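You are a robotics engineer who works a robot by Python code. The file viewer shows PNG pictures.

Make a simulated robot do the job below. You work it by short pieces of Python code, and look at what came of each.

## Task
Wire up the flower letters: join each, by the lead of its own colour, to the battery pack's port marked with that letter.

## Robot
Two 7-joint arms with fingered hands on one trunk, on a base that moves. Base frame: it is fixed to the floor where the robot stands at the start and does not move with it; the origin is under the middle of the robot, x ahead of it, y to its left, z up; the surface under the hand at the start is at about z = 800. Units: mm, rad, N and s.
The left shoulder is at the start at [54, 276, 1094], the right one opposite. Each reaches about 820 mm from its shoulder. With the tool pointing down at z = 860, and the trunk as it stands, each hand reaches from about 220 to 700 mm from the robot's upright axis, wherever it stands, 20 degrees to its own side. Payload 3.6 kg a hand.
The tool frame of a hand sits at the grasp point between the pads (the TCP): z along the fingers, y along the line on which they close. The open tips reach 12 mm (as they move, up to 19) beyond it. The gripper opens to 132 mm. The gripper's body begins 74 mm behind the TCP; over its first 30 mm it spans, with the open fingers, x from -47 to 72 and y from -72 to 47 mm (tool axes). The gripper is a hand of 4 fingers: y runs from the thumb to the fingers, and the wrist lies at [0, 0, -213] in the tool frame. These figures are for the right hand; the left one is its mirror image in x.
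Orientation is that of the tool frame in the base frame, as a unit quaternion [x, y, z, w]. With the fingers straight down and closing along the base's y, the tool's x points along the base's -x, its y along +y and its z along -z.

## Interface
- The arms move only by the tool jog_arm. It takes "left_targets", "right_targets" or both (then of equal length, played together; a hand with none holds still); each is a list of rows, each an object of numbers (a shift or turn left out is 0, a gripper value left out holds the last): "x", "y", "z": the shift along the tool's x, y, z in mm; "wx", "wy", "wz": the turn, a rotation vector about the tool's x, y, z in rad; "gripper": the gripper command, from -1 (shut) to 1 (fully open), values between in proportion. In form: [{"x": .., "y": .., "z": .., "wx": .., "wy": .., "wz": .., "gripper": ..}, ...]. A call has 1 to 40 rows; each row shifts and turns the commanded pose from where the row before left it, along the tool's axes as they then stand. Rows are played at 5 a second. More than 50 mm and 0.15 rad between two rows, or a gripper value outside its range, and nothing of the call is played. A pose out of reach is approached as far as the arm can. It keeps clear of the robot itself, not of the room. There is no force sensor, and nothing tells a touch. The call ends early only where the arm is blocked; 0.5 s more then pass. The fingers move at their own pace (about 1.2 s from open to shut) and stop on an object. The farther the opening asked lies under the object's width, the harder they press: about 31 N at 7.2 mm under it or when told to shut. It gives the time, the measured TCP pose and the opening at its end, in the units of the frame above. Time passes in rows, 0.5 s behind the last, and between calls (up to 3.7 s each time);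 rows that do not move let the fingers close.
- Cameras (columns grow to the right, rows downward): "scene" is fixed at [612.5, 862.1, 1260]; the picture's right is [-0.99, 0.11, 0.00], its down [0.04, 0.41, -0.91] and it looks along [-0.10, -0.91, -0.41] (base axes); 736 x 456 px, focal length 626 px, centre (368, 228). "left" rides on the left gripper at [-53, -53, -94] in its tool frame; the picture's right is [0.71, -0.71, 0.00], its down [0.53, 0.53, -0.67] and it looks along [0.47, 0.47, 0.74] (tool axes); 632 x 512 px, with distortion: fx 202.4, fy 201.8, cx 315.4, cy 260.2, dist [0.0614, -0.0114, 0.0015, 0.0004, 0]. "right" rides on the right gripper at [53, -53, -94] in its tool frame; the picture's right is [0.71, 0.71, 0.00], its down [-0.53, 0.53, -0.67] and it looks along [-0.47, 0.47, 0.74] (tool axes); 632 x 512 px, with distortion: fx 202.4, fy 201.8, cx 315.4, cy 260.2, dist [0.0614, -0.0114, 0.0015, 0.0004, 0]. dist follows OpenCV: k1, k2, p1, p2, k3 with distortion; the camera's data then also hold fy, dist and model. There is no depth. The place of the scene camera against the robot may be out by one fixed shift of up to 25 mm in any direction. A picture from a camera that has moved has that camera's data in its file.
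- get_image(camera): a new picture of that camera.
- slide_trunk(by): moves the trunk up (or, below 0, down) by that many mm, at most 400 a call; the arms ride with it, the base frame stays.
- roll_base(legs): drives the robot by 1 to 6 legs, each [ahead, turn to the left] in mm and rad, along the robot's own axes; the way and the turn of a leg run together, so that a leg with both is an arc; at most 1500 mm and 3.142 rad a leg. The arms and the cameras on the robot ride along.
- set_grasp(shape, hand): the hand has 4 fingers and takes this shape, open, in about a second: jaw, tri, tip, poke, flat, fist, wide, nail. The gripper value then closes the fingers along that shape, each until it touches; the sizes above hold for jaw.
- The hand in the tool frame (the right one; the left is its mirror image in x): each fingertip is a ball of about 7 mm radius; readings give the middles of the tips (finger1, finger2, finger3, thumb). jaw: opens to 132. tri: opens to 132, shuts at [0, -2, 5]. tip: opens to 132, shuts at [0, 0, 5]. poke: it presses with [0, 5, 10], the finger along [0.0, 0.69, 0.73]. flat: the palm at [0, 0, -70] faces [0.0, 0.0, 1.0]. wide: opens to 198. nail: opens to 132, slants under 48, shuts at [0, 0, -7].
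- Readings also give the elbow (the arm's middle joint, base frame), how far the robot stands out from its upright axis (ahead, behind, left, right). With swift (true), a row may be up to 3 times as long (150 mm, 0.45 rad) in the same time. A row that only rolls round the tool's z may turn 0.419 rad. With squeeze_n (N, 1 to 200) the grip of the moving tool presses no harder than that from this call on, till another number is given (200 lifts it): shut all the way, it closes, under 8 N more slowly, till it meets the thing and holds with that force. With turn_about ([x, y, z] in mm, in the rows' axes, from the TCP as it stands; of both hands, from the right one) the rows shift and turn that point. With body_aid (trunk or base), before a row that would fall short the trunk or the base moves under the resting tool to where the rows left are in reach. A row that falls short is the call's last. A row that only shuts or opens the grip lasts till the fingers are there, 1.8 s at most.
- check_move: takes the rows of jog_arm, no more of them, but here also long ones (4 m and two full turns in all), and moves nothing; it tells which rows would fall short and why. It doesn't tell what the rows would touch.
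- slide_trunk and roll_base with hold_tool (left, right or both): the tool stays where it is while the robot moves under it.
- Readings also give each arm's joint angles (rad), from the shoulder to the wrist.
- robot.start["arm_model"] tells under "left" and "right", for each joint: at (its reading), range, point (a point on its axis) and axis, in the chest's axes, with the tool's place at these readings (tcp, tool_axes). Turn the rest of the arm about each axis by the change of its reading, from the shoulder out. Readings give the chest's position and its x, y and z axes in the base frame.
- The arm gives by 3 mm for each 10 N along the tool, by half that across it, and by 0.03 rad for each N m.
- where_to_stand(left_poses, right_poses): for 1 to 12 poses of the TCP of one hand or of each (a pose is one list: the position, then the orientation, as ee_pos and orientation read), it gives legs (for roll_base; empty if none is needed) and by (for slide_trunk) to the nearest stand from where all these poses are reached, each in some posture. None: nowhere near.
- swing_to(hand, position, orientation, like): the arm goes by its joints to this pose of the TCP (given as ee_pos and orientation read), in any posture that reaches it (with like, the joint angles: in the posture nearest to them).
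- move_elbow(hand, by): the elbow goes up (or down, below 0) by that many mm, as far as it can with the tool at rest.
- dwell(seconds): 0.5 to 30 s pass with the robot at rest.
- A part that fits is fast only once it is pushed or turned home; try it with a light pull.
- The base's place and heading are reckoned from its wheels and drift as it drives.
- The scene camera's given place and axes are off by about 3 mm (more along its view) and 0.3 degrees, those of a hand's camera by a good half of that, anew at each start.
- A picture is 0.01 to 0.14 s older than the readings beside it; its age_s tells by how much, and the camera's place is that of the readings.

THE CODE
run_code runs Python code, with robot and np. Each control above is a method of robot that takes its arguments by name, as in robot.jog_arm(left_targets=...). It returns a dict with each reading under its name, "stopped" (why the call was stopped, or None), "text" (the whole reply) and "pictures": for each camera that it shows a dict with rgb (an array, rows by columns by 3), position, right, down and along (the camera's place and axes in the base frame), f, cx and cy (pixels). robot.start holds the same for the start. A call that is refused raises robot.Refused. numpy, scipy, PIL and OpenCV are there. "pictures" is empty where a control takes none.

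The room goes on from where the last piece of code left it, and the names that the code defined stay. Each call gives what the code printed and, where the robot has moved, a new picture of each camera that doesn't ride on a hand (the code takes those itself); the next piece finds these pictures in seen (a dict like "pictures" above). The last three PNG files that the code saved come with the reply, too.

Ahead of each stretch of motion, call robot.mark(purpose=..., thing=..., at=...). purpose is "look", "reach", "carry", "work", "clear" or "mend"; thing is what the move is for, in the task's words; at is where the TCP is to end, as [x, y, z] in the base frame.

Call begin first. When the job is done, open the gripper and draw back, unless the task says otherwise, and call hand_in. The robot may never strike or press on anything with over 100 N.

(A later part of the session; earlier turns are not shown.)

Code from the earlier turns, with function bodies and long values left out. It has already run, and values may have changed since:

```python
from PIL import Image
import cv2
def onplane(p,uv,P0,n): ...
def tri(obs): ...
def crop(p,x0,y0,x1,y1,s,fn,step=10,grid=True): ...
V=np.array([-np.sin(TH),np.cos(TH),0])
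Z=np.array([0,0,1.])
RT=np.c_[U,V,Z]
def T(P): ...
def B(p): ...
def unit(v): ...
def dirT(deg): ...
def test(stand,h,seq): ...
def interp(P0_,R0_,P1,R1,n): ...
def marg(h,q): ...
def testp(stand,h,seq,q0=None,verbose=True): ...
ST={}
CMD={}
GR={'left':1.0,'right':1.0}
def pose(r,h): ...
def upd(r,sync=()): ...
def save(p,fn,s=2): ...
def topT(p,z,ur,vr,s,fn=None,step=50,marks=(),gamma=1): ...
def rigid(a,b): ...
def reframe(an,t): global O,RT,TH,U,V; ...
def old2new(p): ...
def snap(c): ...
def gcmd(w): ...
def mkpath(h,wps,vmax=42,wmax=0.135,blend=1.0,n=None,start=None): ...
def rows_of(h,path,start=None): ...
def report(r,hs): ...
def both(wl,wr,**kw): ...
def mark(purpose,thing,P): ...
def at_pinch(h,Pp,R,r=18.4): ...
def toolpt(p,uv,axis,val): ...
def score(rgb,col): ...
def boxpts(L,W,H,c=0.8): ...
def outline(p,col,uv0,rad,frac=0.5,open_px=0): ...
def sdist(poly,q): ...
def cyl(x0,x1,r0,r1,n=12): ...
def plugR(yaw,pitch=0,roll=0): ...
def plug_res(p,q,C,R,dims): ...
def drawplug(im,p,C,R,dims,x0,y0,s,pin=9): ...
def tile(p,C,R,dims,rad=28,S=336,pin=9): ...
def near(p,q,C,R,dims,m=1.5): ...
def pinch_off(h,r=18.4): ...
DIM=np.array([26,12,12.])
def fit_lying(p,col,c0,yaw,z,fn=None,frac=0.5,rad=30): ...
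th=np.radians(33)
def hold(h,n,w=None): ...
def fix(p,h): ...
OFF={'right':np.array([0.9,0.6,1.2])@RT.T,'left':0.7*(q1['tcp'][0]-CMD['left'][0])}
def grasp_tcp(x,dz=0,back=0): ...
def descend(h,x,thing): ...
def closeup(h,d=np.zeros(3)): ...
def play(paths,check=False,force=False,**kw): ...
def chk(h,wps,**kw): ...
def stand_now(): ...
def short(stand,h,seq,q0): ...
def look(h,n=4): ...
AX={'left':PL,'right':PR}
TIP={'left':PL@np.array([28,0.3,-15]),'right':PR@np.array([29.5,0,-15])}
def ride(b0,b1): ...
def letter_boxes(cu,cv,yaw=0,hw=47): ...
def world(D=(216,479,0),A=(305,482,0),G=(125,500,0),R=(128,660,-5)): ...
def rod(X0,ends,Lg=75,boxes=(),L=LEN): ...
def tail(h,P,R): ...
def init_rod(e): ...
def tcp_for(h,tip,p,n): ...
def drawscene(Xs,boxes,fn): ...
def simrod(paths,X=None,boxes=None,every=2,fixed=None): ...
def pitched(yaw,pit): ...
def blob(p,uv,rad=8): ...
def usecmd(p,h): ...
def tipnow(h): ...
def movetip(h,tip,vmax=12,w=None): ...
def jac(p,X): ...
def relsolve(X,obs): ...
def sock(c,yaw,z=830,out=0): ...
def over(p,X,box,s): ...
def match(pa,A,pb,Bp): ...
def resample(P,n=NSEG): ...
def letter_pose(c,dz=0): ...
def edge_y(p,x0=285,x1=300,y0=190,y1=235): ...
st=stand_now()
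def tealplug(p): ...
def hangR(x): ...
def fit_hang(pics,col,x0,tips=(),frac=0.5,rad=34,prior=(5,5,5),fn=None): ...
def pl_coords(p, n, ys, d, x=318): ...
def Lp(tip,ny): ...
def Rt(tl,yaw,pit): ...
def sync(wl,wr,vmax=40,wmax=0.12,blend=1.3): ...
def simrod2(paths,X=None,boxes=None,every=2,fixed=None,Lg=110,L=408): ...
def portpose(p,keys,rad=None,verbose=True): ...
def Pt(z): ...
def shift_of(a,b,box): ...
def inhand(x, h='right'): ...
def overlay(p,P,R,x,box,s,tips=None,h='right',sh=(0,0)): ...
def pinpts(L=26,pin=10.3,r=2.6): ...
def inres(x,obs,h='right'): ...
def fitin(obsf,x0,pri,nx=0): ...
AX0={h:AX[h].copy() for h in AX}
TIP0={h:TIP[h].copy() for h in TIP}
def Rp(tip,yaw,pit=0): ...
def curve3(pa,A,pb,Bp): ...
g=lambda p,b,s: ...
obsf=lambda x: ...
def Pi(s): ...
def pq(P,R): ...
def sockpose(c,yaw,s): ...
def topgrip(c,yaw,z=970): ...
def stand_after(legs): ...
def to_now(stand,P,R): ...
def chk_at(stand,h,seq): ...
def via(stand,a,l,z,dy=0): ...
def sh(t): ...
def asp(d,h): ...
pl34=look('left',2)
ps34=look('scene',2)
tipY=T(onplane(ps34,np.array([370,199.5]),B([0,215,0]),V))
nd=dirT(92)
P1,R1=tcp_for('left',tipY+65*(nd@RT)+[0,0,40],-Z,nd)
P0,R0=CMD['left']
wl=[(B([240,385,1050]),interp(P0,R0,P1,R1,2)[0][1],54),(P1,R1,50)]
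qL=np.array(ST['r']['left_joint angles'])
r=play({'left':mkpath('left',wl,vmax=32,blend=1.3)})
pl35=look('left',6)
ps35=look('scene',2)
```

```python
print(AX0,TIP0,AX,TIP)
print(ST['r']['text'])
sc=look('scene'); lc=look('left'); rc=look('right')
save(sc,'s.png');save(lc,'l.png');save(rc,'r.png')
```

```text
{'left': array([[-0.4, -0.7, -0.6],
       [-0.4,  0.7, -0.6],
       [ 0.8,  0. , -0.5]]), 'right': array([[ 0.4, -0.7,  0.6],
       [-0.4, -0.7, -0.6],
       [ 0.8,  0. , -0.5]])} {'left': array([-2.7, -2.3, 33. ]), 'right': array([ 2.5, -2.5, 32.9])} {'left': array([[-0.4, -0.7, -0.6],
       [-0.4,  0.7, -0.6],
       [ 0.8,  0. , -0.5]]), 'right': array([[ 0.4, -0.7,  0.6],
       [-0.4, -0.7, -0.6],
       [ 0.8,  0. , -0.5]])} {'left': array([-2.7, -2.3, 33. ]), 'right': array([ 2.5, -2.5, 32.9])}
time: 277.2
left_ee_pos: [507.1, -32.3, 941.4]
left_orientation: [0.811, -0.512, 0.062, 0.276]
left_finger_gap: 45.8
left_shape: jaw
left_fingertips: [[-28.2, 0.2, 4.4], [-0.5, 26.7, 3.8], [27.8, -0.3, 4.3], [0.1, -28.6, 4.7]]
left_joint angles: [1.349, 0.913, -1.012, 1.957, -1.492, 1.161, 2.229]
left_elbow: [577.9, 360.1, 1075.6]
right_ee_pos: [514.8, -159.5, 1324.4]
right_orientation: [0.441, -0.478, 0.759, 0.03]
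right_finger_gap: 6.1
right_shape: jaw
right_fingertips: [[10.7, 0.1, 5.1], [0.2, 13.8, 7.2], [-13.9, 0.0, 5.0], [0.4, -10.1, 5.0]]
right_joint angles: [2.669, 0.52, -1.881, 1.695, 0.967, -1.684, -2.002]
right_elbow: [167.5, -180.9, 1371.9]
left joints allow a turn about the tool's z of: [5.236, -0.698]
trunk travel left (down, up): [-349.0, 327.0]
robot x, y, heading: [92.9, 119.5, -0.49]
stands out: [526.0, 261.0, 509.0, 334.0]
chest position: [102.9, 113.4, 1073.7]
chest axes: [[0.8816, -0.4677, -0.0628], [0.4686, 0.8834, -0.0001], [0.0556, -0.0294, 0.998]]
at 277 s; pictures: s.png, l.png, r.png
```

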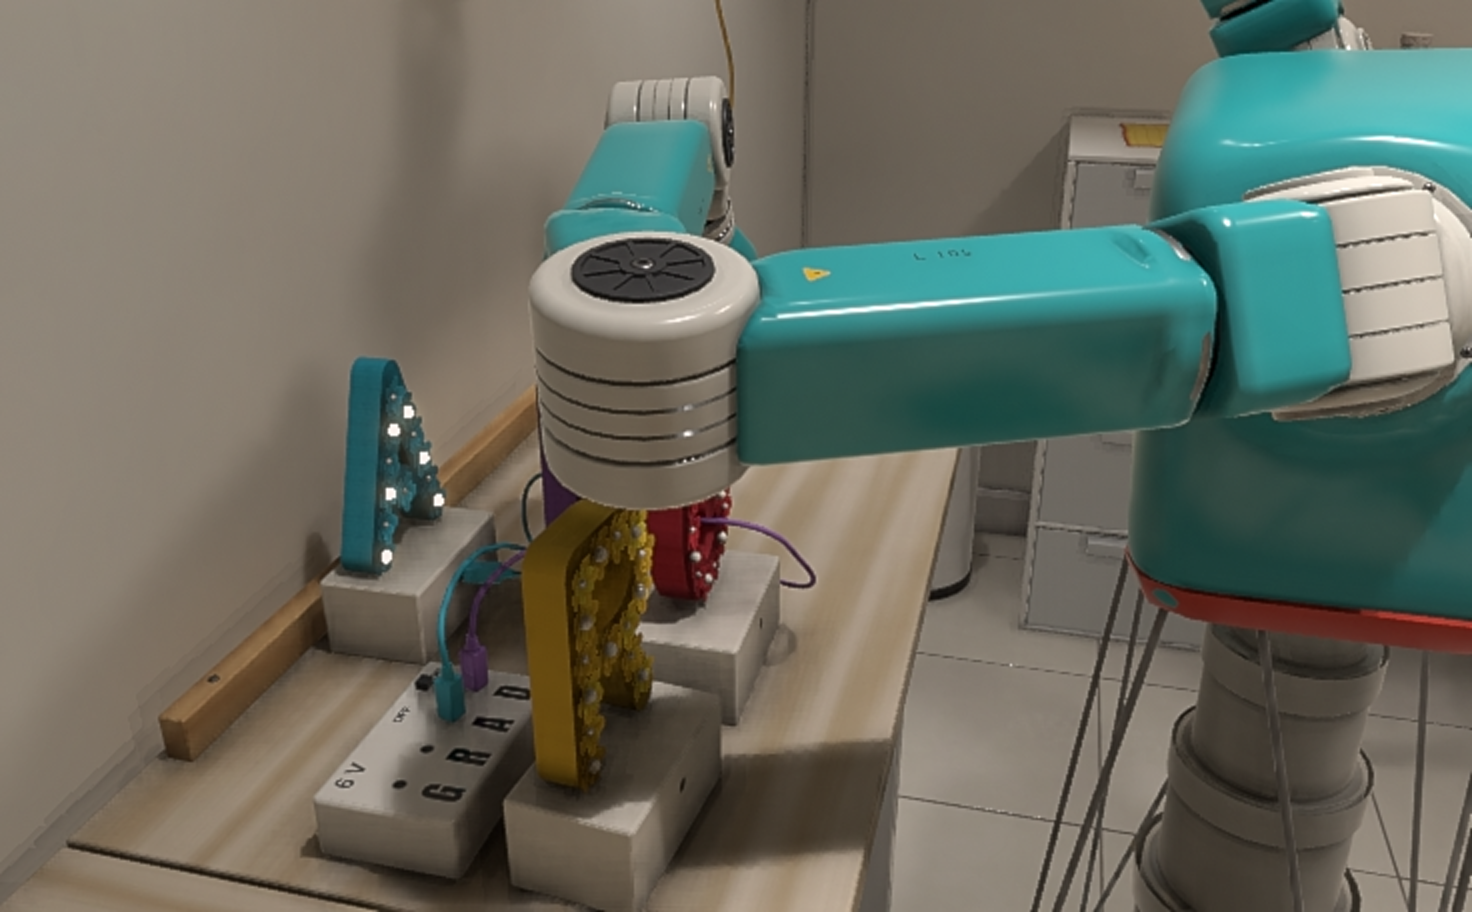

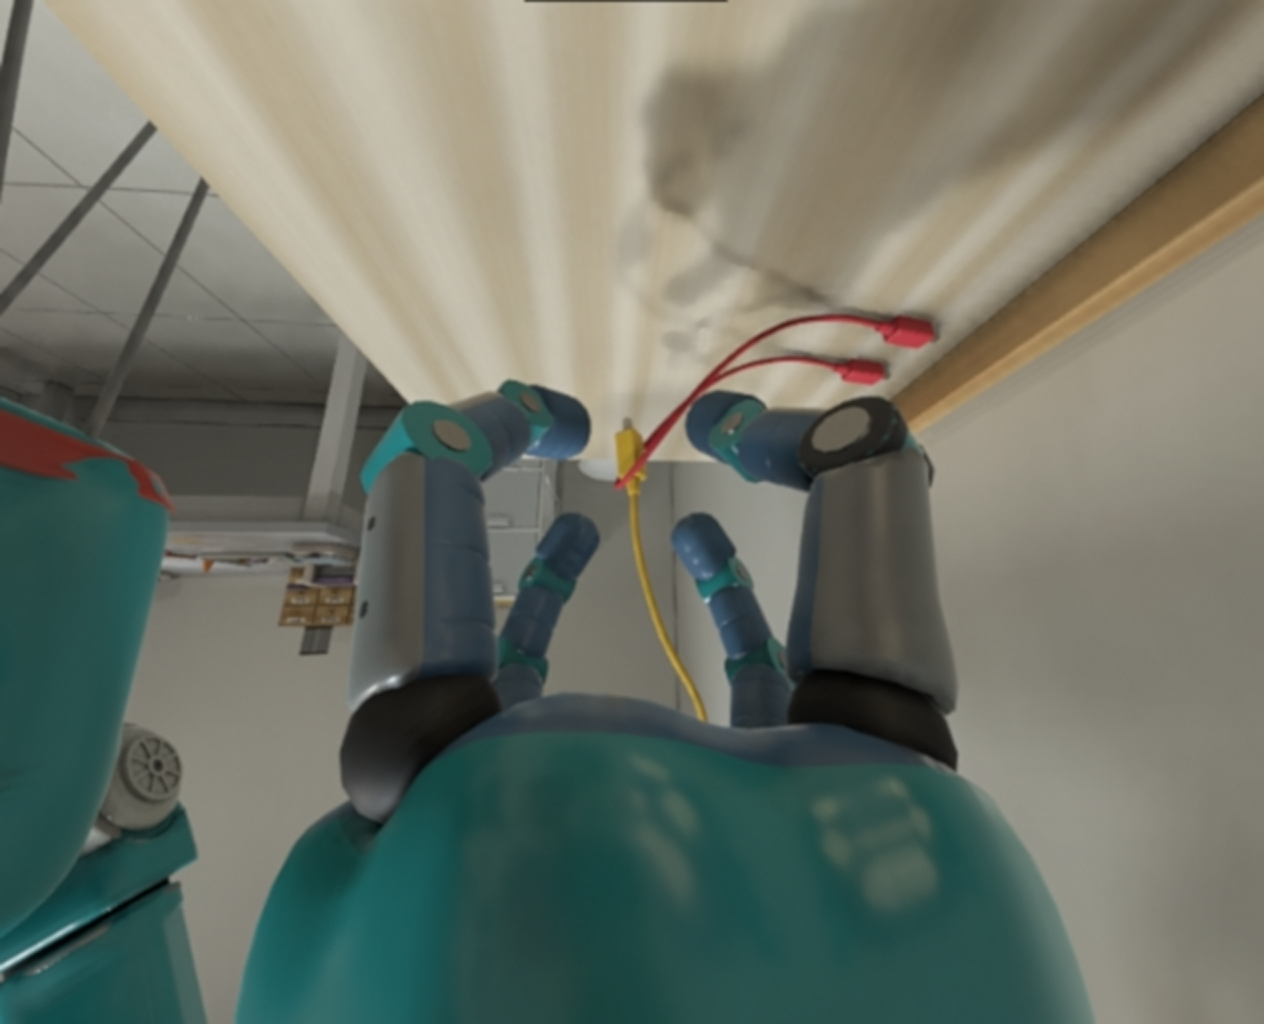

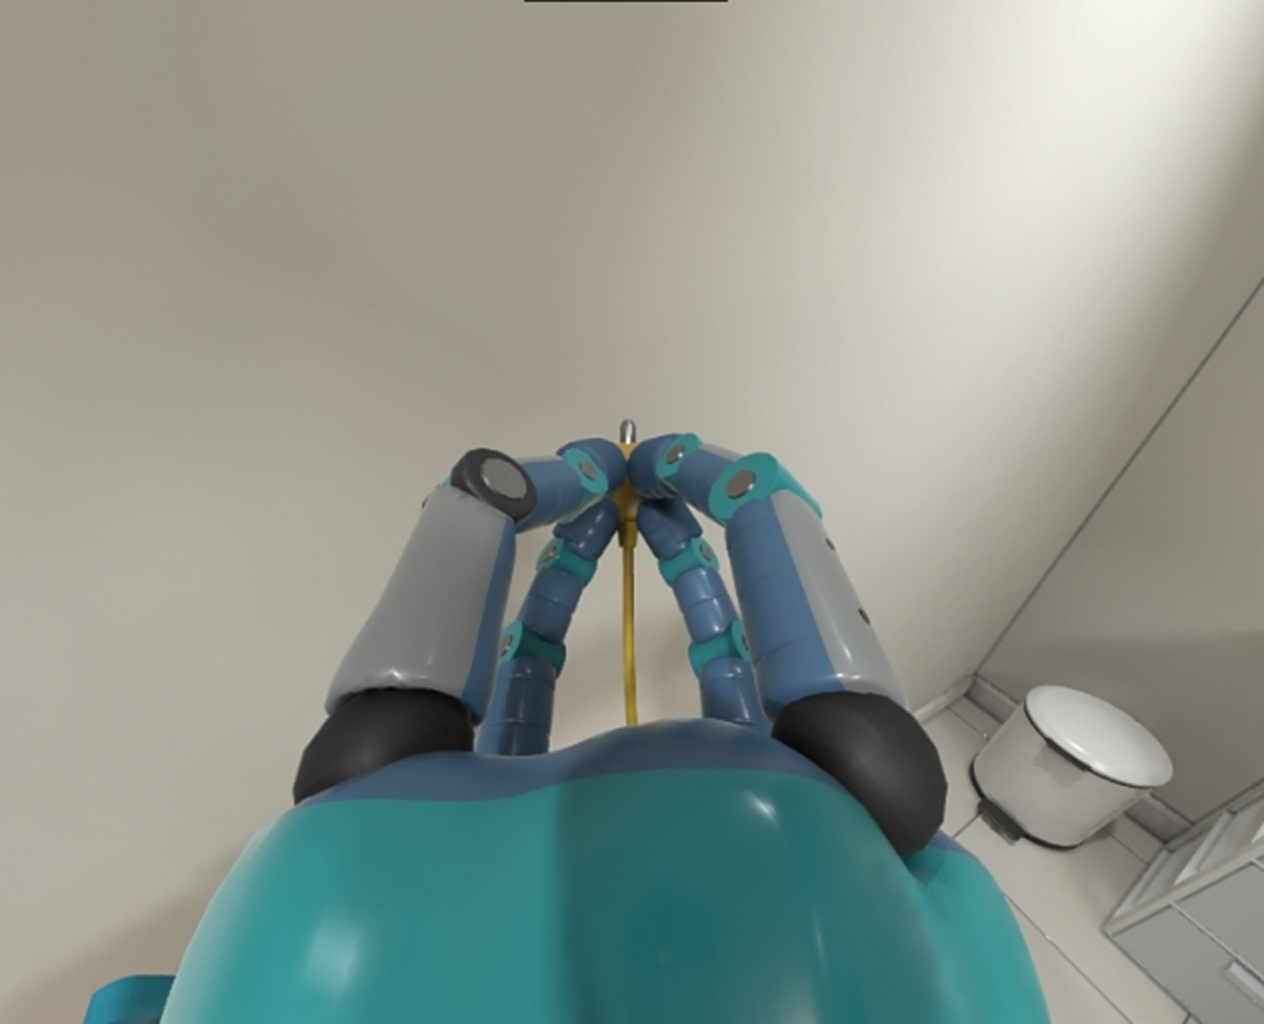

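```python
lc=look('left',8)
crop(lc,280,180,370,270,11,'a.png')
im=lc['rgb'][120:380,230:490][::-1,::-1]
Image.fromarray(cv2.resize(im,None,fx=4,fy=4,interpolation=cv2.INTER_CUBIC)).save('b.png')
print(T(lc['position']), DIM)
```

```text
[167.9 409.  980.6] [26. 12. 12.]
at 277 s; pictures: a.png, b.png
```

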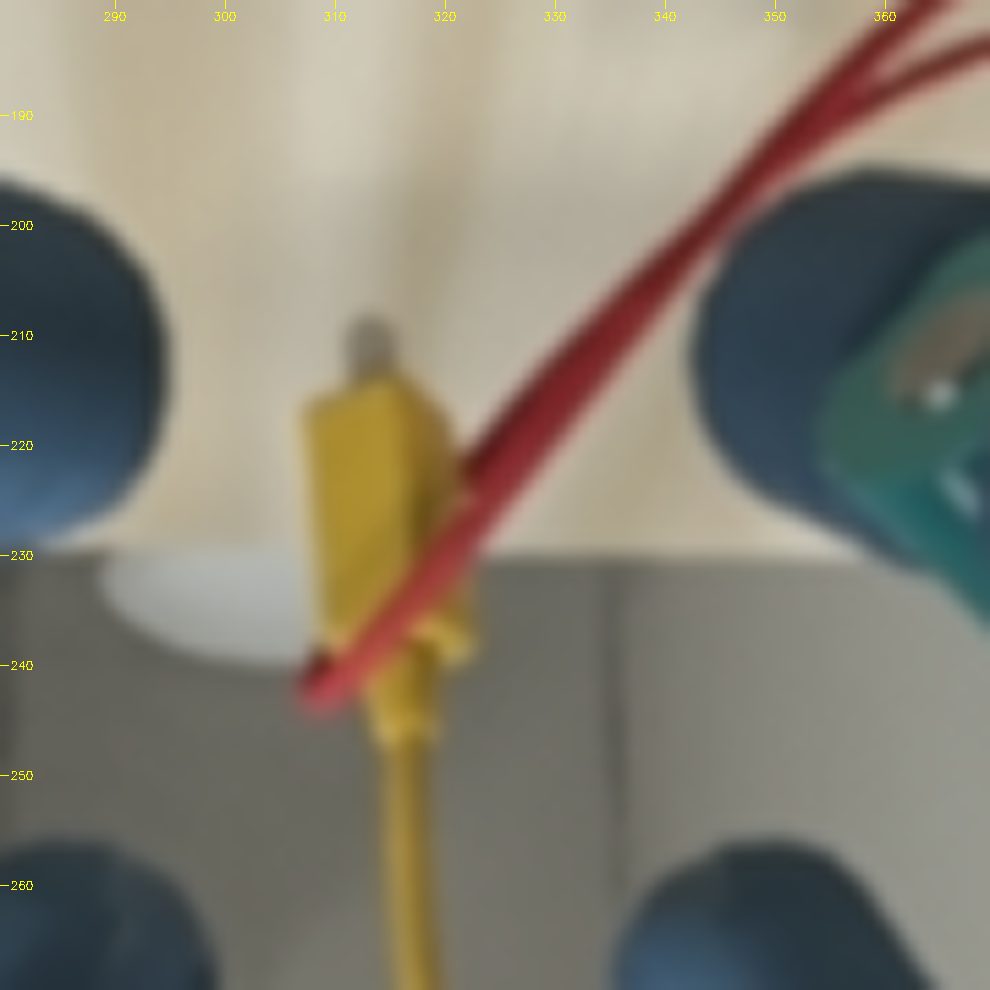

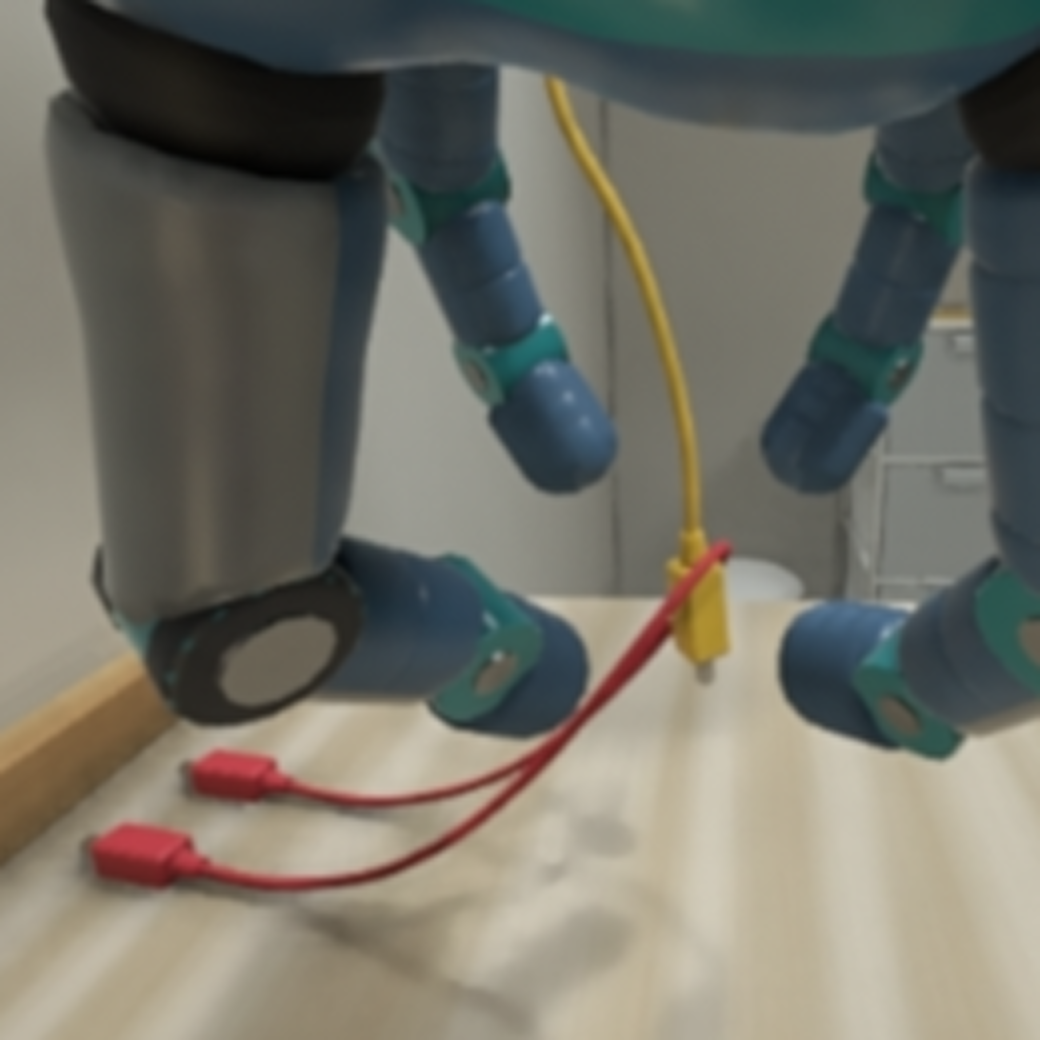

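```python
np.set_printoptions(precision=2,suppress=True)
print(np.degrees(th), AX['left'], TIP['left'], GR)
lcu=usecmd(lc,'left')
for uv in [(309,243),(315,236),(322,227),(330,216),(340,205),(350,193),(365,177),(385,164),(410,158),(440,163)]:
    print(uv,[T(onplane(lcu,uv,B([0,v,0]),V)).round() for v in (215,225,235)])
for uv in [(313,208),(316.5,247),(320,290),(335,330),(352,360)]:
    print(uv,[T(onplane(lcu,uv,B([0,v,0]),V)).round() for v in (200,212,225)])
P,R=CMD['right']
for dz in (40,60,80): print(dz,chk('right',[(P+Z*dz,R)]))
P,R=CMD['left']; print(T(P))
def tips(h,P,R,w):
    r=w/2+7
    return [T(P+R@np.array(t)).round() for t in ([r,0,5],[0,r,5],[-r,0,5],[0,-r,5])]
print(tips('left',P,R,44))
print(chk('left',[(B([179,200,920]),R)]))
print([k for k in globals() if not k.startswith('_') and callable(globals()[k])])
```

```text
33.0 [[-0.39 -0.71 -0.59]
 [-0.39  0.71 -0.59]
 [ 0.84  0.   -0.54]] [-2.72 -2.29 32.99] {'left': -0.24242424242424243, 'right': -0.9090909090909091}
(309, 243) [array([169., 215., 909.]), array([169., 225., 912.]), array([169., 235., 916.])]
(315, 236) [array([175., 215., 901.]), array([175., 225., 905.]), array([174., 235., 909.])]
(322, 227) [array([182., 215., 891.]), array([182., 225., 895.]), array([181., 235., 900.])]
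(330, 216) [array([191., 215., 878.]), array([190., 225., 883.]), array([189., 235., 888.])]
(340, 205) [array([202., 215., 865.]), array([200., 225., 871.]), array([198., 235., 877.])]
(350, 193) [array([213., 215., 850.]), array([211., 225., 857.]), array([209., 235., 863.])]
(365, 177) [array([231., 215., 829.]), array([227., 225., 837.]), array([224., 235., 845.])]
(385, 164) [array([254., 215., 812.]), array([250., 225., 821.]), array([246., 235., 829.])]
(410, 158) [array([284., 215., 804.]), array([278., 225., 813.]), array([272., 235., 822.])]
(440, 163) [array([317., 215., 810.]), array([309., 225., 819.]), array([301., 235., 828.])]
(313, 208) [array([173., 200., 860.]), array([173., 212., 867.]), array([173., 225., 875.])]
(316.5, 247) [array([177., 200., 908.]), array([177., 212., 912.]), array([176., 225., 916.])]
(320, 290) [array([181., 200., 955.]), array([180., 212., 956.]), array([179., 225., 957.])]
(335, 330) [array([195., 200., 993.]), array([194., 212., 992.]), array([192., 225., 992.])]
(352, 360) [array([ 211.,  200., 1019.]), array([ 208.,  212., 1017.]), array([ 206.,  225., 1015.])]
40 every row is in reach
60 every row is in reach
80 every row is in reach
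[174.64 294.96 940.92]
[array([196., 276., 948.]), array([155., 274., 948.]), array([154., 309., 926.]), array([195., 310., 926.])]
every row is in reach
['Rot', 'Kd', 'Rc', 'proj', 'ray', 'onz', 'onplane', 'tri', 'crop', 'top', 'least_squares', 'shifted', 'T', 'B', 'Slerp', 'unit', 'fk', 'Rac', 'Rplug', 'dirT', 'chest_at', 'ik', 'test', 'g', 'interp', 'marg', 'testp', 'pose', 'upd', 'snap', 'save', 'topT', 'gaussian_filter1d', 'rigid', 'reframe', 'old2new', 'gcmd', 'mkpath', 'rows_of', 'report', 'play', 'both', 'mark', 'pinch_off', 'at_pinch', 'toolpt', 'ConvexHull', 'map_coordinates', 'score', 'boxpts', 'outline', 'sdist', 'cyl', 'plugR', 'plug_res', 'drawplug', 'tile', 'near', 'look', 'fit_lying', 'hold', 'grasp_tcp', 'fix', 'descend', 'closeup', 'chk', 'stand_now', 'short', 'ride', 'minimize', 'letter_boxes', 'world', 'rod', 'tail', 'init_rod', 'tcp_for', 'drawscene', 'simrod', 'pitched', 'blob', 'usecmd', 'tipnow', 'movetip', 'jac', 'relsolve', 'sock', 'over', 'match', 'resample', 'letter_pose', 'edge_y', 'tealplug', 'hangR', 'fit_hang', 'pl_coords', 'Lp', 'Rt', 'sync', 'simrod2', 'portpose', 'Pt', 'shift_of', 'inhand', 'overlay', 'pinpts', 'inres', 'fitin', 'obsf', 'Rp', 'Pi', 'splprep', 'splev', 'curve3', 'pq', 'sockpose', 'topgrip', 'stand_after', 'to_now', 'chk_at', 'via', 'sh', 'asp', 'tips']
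at 277 s; pictures: scene
```

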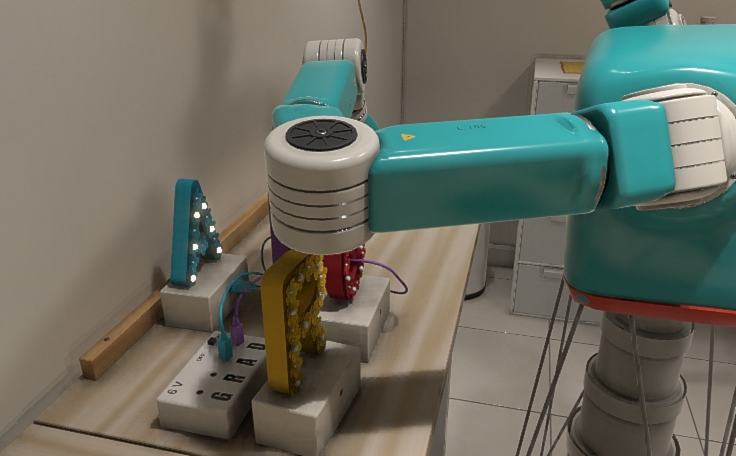

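```python
P,R=CMD['left']
Pn=B([178,247,921])
mark('mend','yellow lead (red lead caught on its plug)',Pn)
r=upd(robot.move_elbow(hand='left',by=50)); report(r,['left'])
r=play({'left':mkpath('left',[(Pn,R,44)],vmax=22)})
print(r['left joints allow a turn about the tool\'s z of'])
```

```text
left tcp [174.41 295.39 941.4 ] err [-0.22  0.43  0.48] rot [ 4.  0. -0.] gap 49.9 q [ 1.53  0.99 -1.24  1.96 -1.38  0.99  2.2 ] el [  97.  693. 1123.]
left tcp [174.92 249.69 919.6 ] err [-3.08  2.69 -1.4 ] rot [ 4.  0. -0.] gap 41.7 q [ 1.54  0.83 -1.28  1.87 -1.47  0.96  2.28] el [ 115.  646. 1108.]
[5.236, -0.698]
at 280 s; pictures: scene
```

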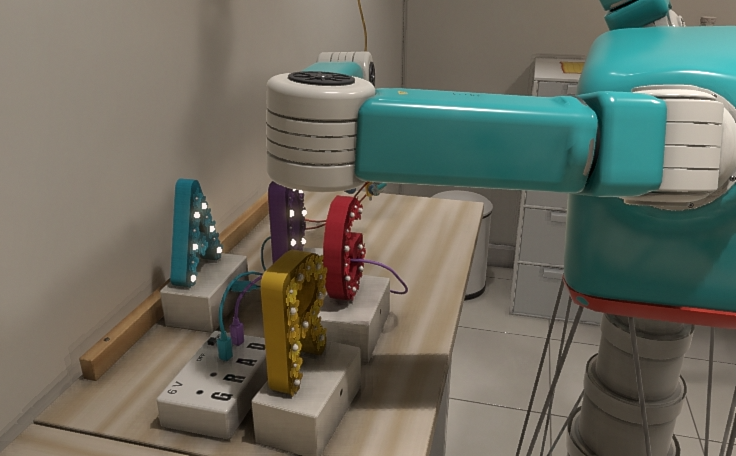

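```python
lc2=look('left',6); save(lc2,'l.png'); crop(lc2,265,165,375,285,9,'a.png')
```

```text
at 280 s; pictures: l.png, a.png
```

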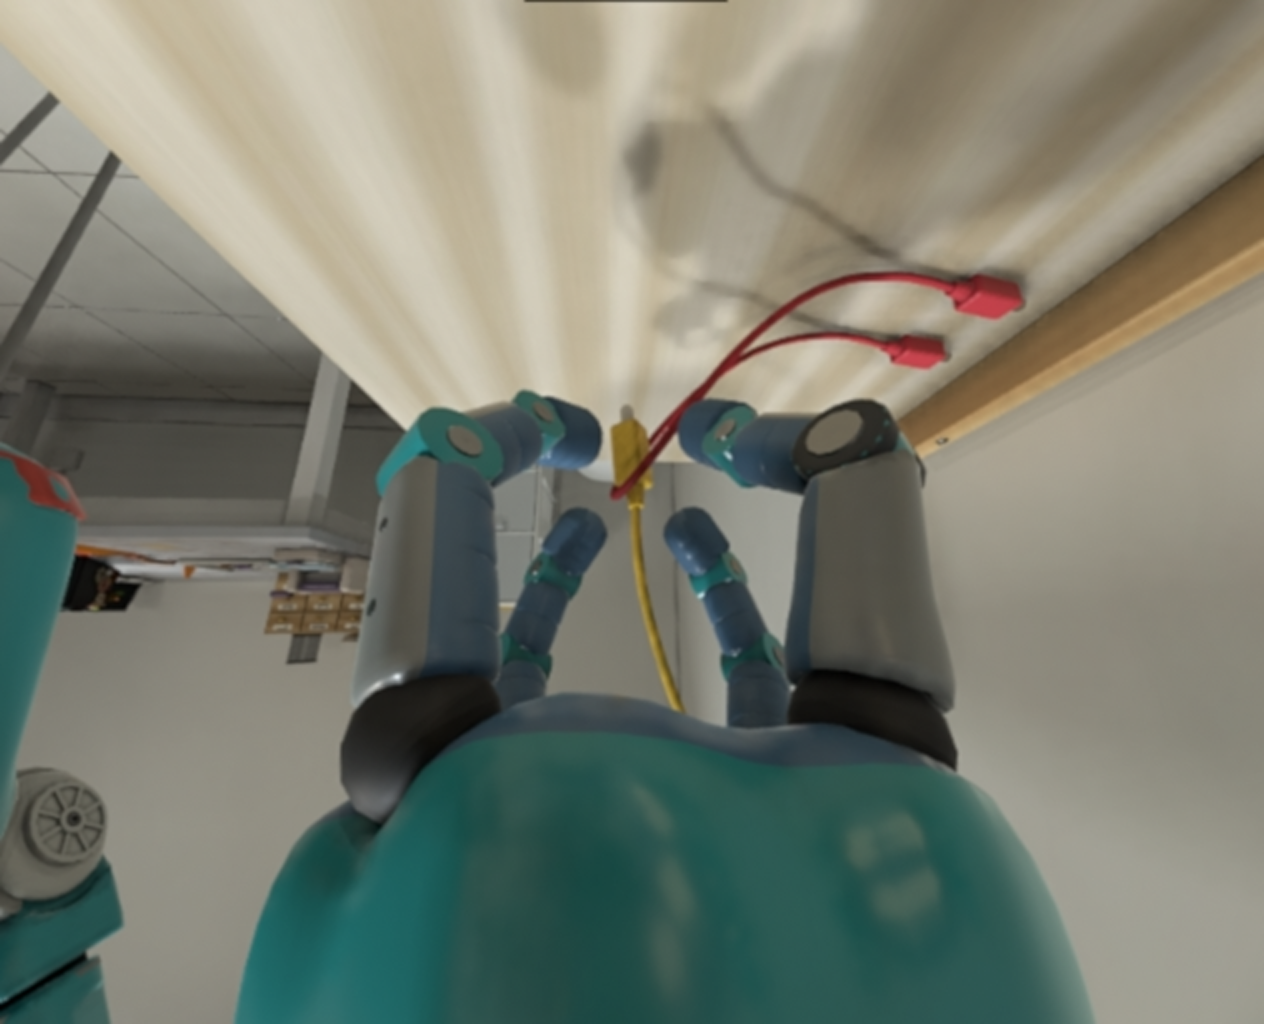

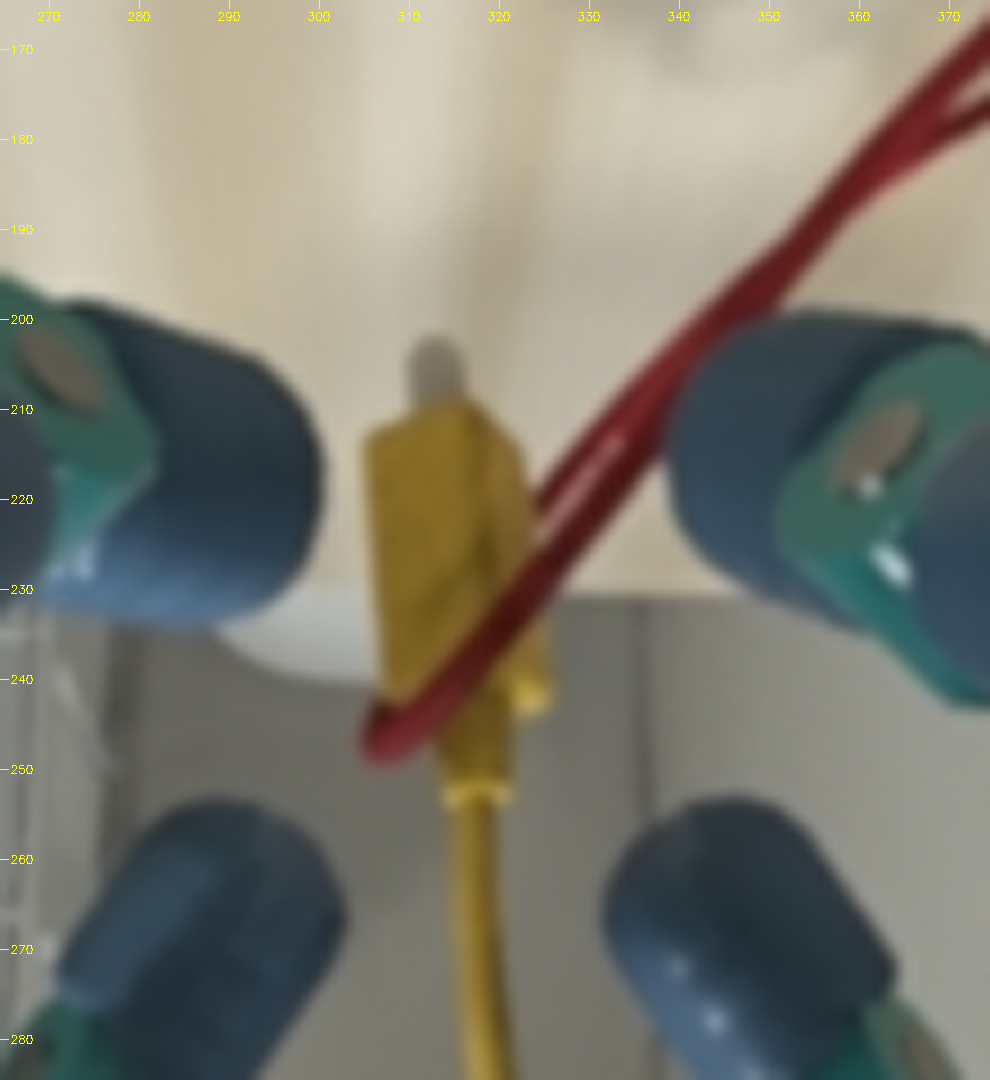

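```python
print(T(lc2['tcp'][0]),T(CMD['left'][0]),OFF)
print(ST['r']['text'])
def hang_by_size(p,a,t,L=44.1,n=None):
    out=[]
    from scipy.optimize import brentq
    f=lambda v:np.linalg.norm(onplane(p,a,B([0,v,0]),V)-onplane(p,t,B([0,v,0]),V))-L
    v=brentq(f,100,T(p['position'])[1]-40); return T(onplane(p,a,B([0,v,0]),V)),T(onplane(p,t,B([0,v,0]),V))
print(hang_by_size(lc2,(313,201.8),(317.5,252.5)))
print(hang_by_size(lc,(313.2,208),(316.5,246.5)))
print(tri([(lc,(313.2,208)),(lc2,(313,201.8))]), T(tri([(lc,(313.2,208)),(lc2,(313,201.8))])[0]))
```

```text
[175.   246.02 919.51] [178. 247. 921.] {'right': array([0.97, 0.43, 0.5 ]), 'left': array([0., 0., 0.])}
time: 279.8
left_ee_pos: [491.1, -74.8, 919.6]
left_orientation: [0.811, -0.512, 0.062, 0.275]
left_finger_gap: 41.7
left_shape: jaw
left_fingertips: [[-24.2, 0.1, 3.5], [-0.3, 24.2, 4.3], [24.3, -0.3, 3.6], [0.2, -26.5, 4.2]]
left_joint angles: [1.543, 0.827, -1.285, 1.874, -1.468, 0.96, 2.278]
left_elbow: [580.5, 315.5, 1107.8]
right_ee_pos: [514.8, -159.6, 1324.3]
right_orientation: [0.441, -0.478, 0.759, 0.03]
right_finger_gap: 6.1
right_shape: jaw
right_fingertips: [[10.7, 0.1, 5.1], [0.2, 13.8, 7.2], [-13.9, 0.0, 5.0], [0.4, -10.1, 5.0]]
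right_joint angles: [2.672, 0.522, -1.88, 1.689, 0.967, -1.682, -2.009]
right_elbow: [167.2, -182.5, 1367.4]
left joints allow a turn about the tool's z of: [5.236, -0.698]
trunk travel left (down, up): [-349.0, 327.0]
robot x, y, heading: [92.9, 119.5, -0.49]
stands out: [526.0, 261.0, 463.0, 334.0]
chest position: [101.4, 112.3, 1071.3]
chest axes: [[0.8816, -0.4677, -0.0642], [0.4687, 0.8834, 0.0], [0.0567, -0.0301, 0.9979]]
(array([172.24, 211.21, 867.36]), array([175.85, 211.21, 911.31]))
(array([172.12, 212.46, 868.29]), array([175.74, 212.46, 912.24]))
(array([ 476.4 , -104.31,  870.8 ]), [array([ 0., -0.]), array([-0.1,  0. ])]) [172.07 216.85 870.8 ]
at 280 s; pictures: none, as the robot has not moved
```

```python
P,R=CMD['left']; P=lc2['tcp'][0].copy(); CMD['left']=(P,R)
ft=np.array(ST['r']['left_fingertips']); rel=np.array([(R@t)@RT for t in ft]); print(rel)
f=rel[1]
def tcpf(q): return B(np.array(q)-f)
a=tcpf([163,213.5,922]); b=tcpf([190,208,922])
print(T(a),T(b))
mark('mend','yellow lead (red lead caught on its plug)',b)
r=play({'left':mkpath('left',[(a,R,None,9),(b,R,None,7)],blend=0.8)})
```

```text
[[-17.6   11.78 -12.22]
 [-16.74 -17.11   5.6 ]
 [ 17.95 -15.58   6.22]
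 [ 18.4   13.96 -13.65]]
[179.74 230.61 916.4 ] [206.74 225.11 916.4 ]
left tcp [209.46 225.37 916.5 ] err [2.72 0.26 0.1 ] rot [ 4.  0. -0.] gap 43.5 q [ 1.55  0.73 -1.28  1.69 -1.43  0.99  2.17] el [ 121.  619. 1106.]
at 282 s; pictures: scene
```

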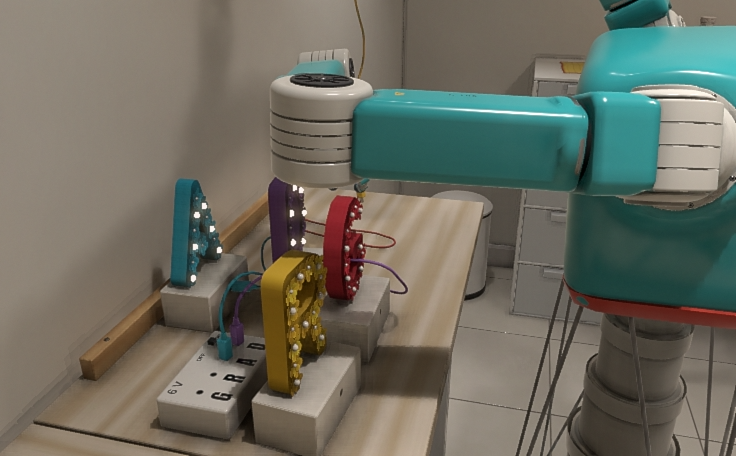

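```python
lc3=look('left',6); save(lc3,'l.png'); crop(lc3,245,165,375,295,8,'a.png')
```

```text
at 284 s; pictures: l.png, a.png
```

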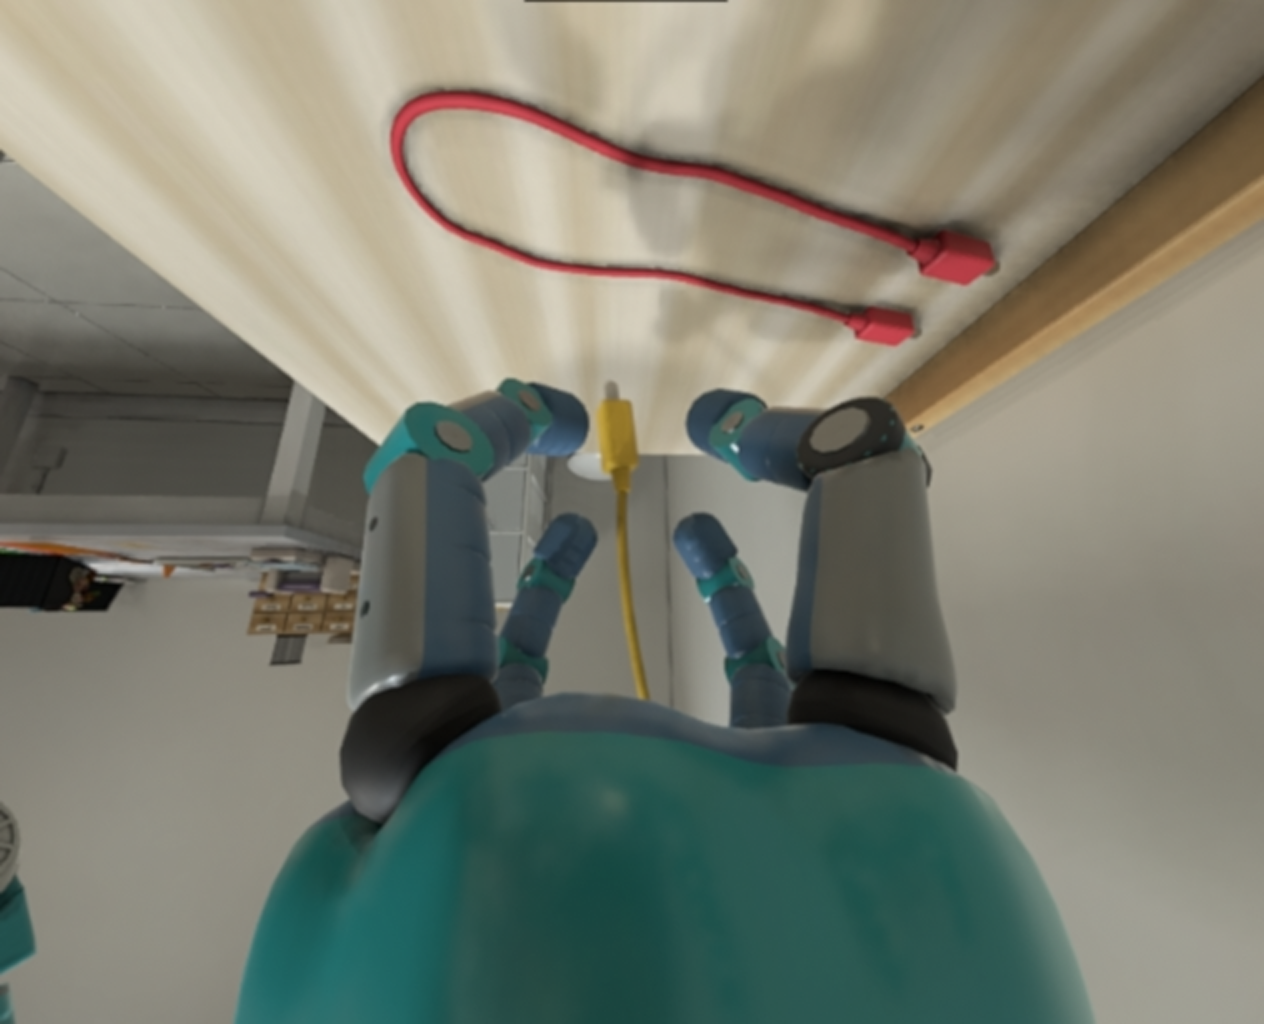

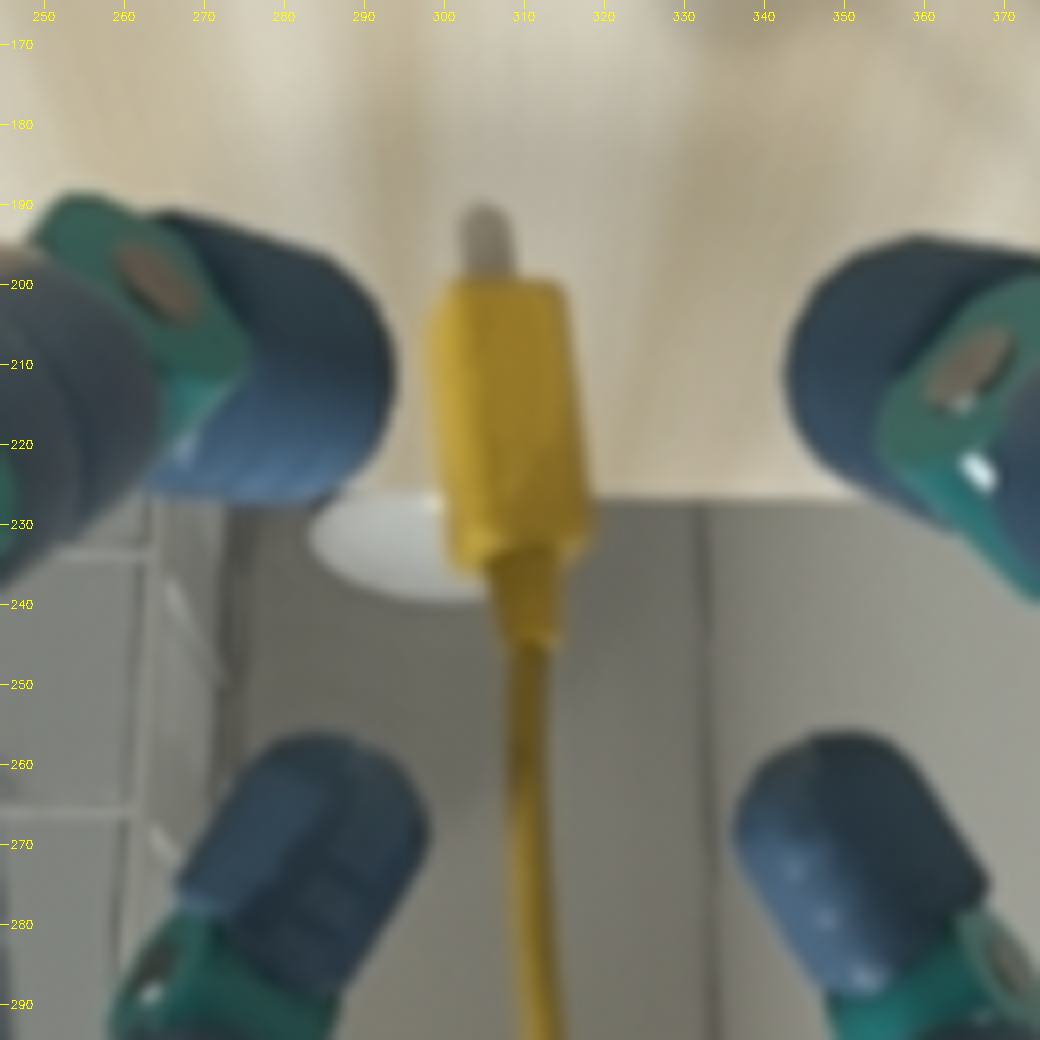

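```python
lc3=look('left',8)
print(T(lc3['tcp'][0]),T(CMD['left'][0]))
crop(lc3,280,180,340,260,13,'a.png')
a,t=hang_by_size(lc3,(304.8,190),(310.5,245)); print(a,t)
print(T(Lp(a,92)[0]))
import inspect
```

```text
[208.82 224.97 917.04] [206.74 225.11 916.4 ]
[199.53 205.25 864.24] [204.14 205.25 908.1 ]
[199.3  220.25 893.84]
at 284 s; pictures: a.png
```

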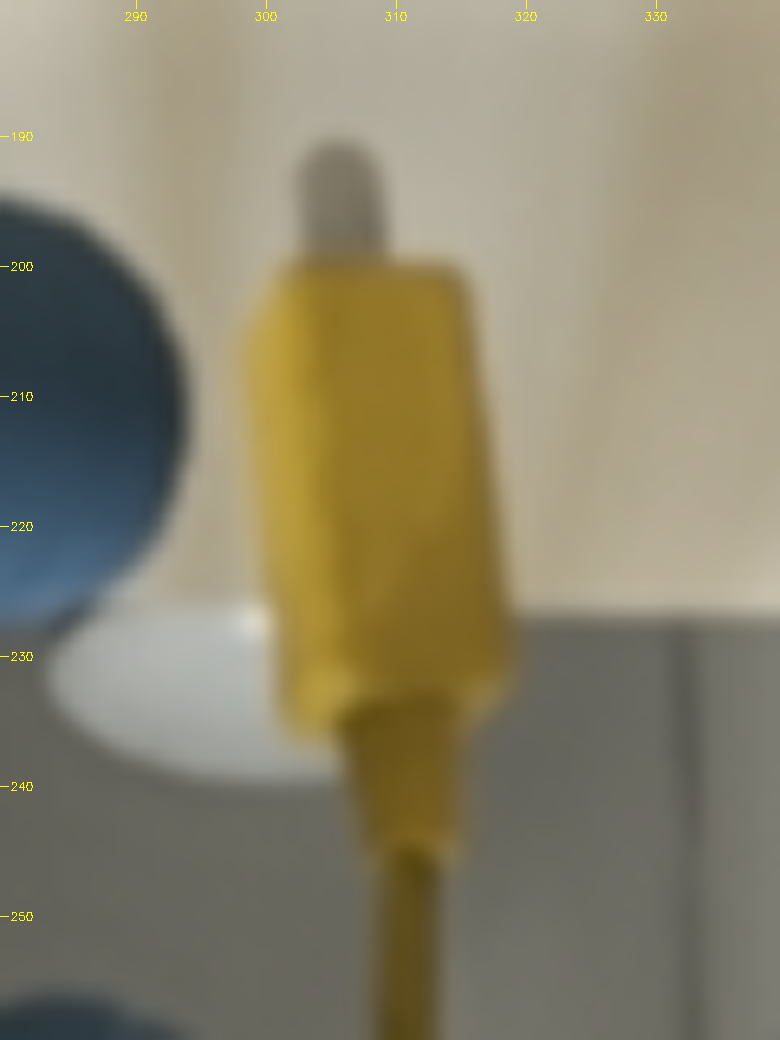

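```python
x=fit_hang([lc3],'yellow',[202,205,887,6,0,78],tips=[(lc3,np.array([305.3,190.2]),3)],fn='a.png',prior=(5,3,8))
Rh=hangR(x); apex=x[:3]+(Rh[:,0]@RT)*23; print(apex, Rh[:,0]@RT, Rh[:,2]@RT)
```

```text
x [202.4 189.1 879.3   7.2  10.4  79.7] rms 0.36 [206]
[199.51 193.21 856.82] [-0.12  0.18 -0.98] [0.19 0.97 0.16]
at 284 s; pictures: a.png
```

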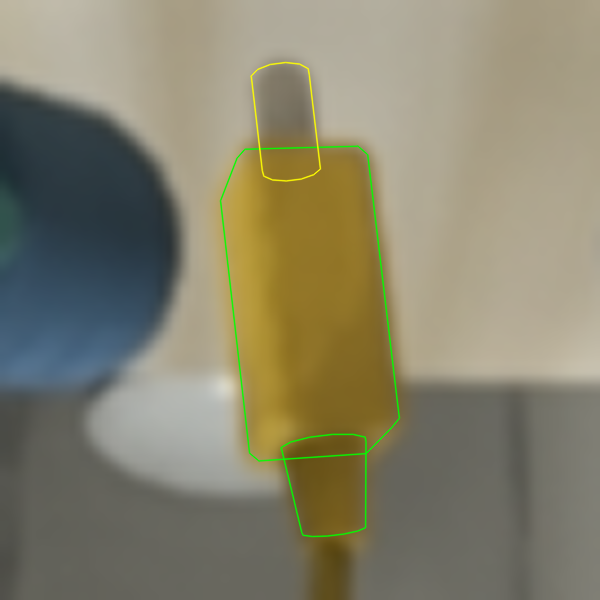

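```python
CMD['left']=(lc3['tcp'][0].copy(),CMD['left'][1])
p=unit(RT@np.array([-0.11,0.07,-0.99]))
Pg,Rg=tcp_for('left',np.array([199.5,203,862]),p,dirT(83))
print(T(Pg))
mark('reach','free plug of the yellow lead',Pg)
r=play({'left':mkpath('left',[(Pg,Rg,42)],vmax=9,wmax=0.06)})
```

```text
[204.98 215.74 892.15]
left tcp [204.77 215.99 892.3 ] err [-0.21  0.25  0.15] rot [-4. -1. -2.] gap 42.6 q [ 1.51  0.61 -1.26  1.48 -1.26  1.13  1.89] el [ 127.  586. 1083.]
at 286 s; pictures: scene
```

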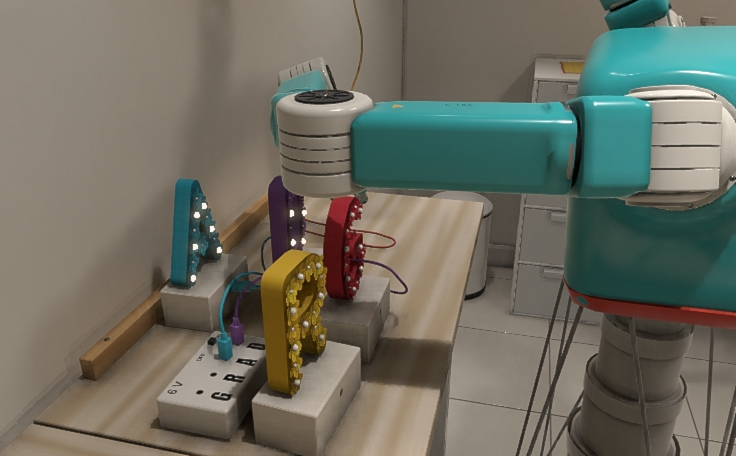

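```python
lc4=look('left',8); print(T(lc4['tcp'][0]),T(CMD['left'][0])); save(lc4,'l.png'); crop(lc4,270,190,370,300,9,'a.png')
```

```text
[204.5  215.86 891.98] [204.98 215.74 892.15]
at 286 s; pictures: l.png, a.png
```

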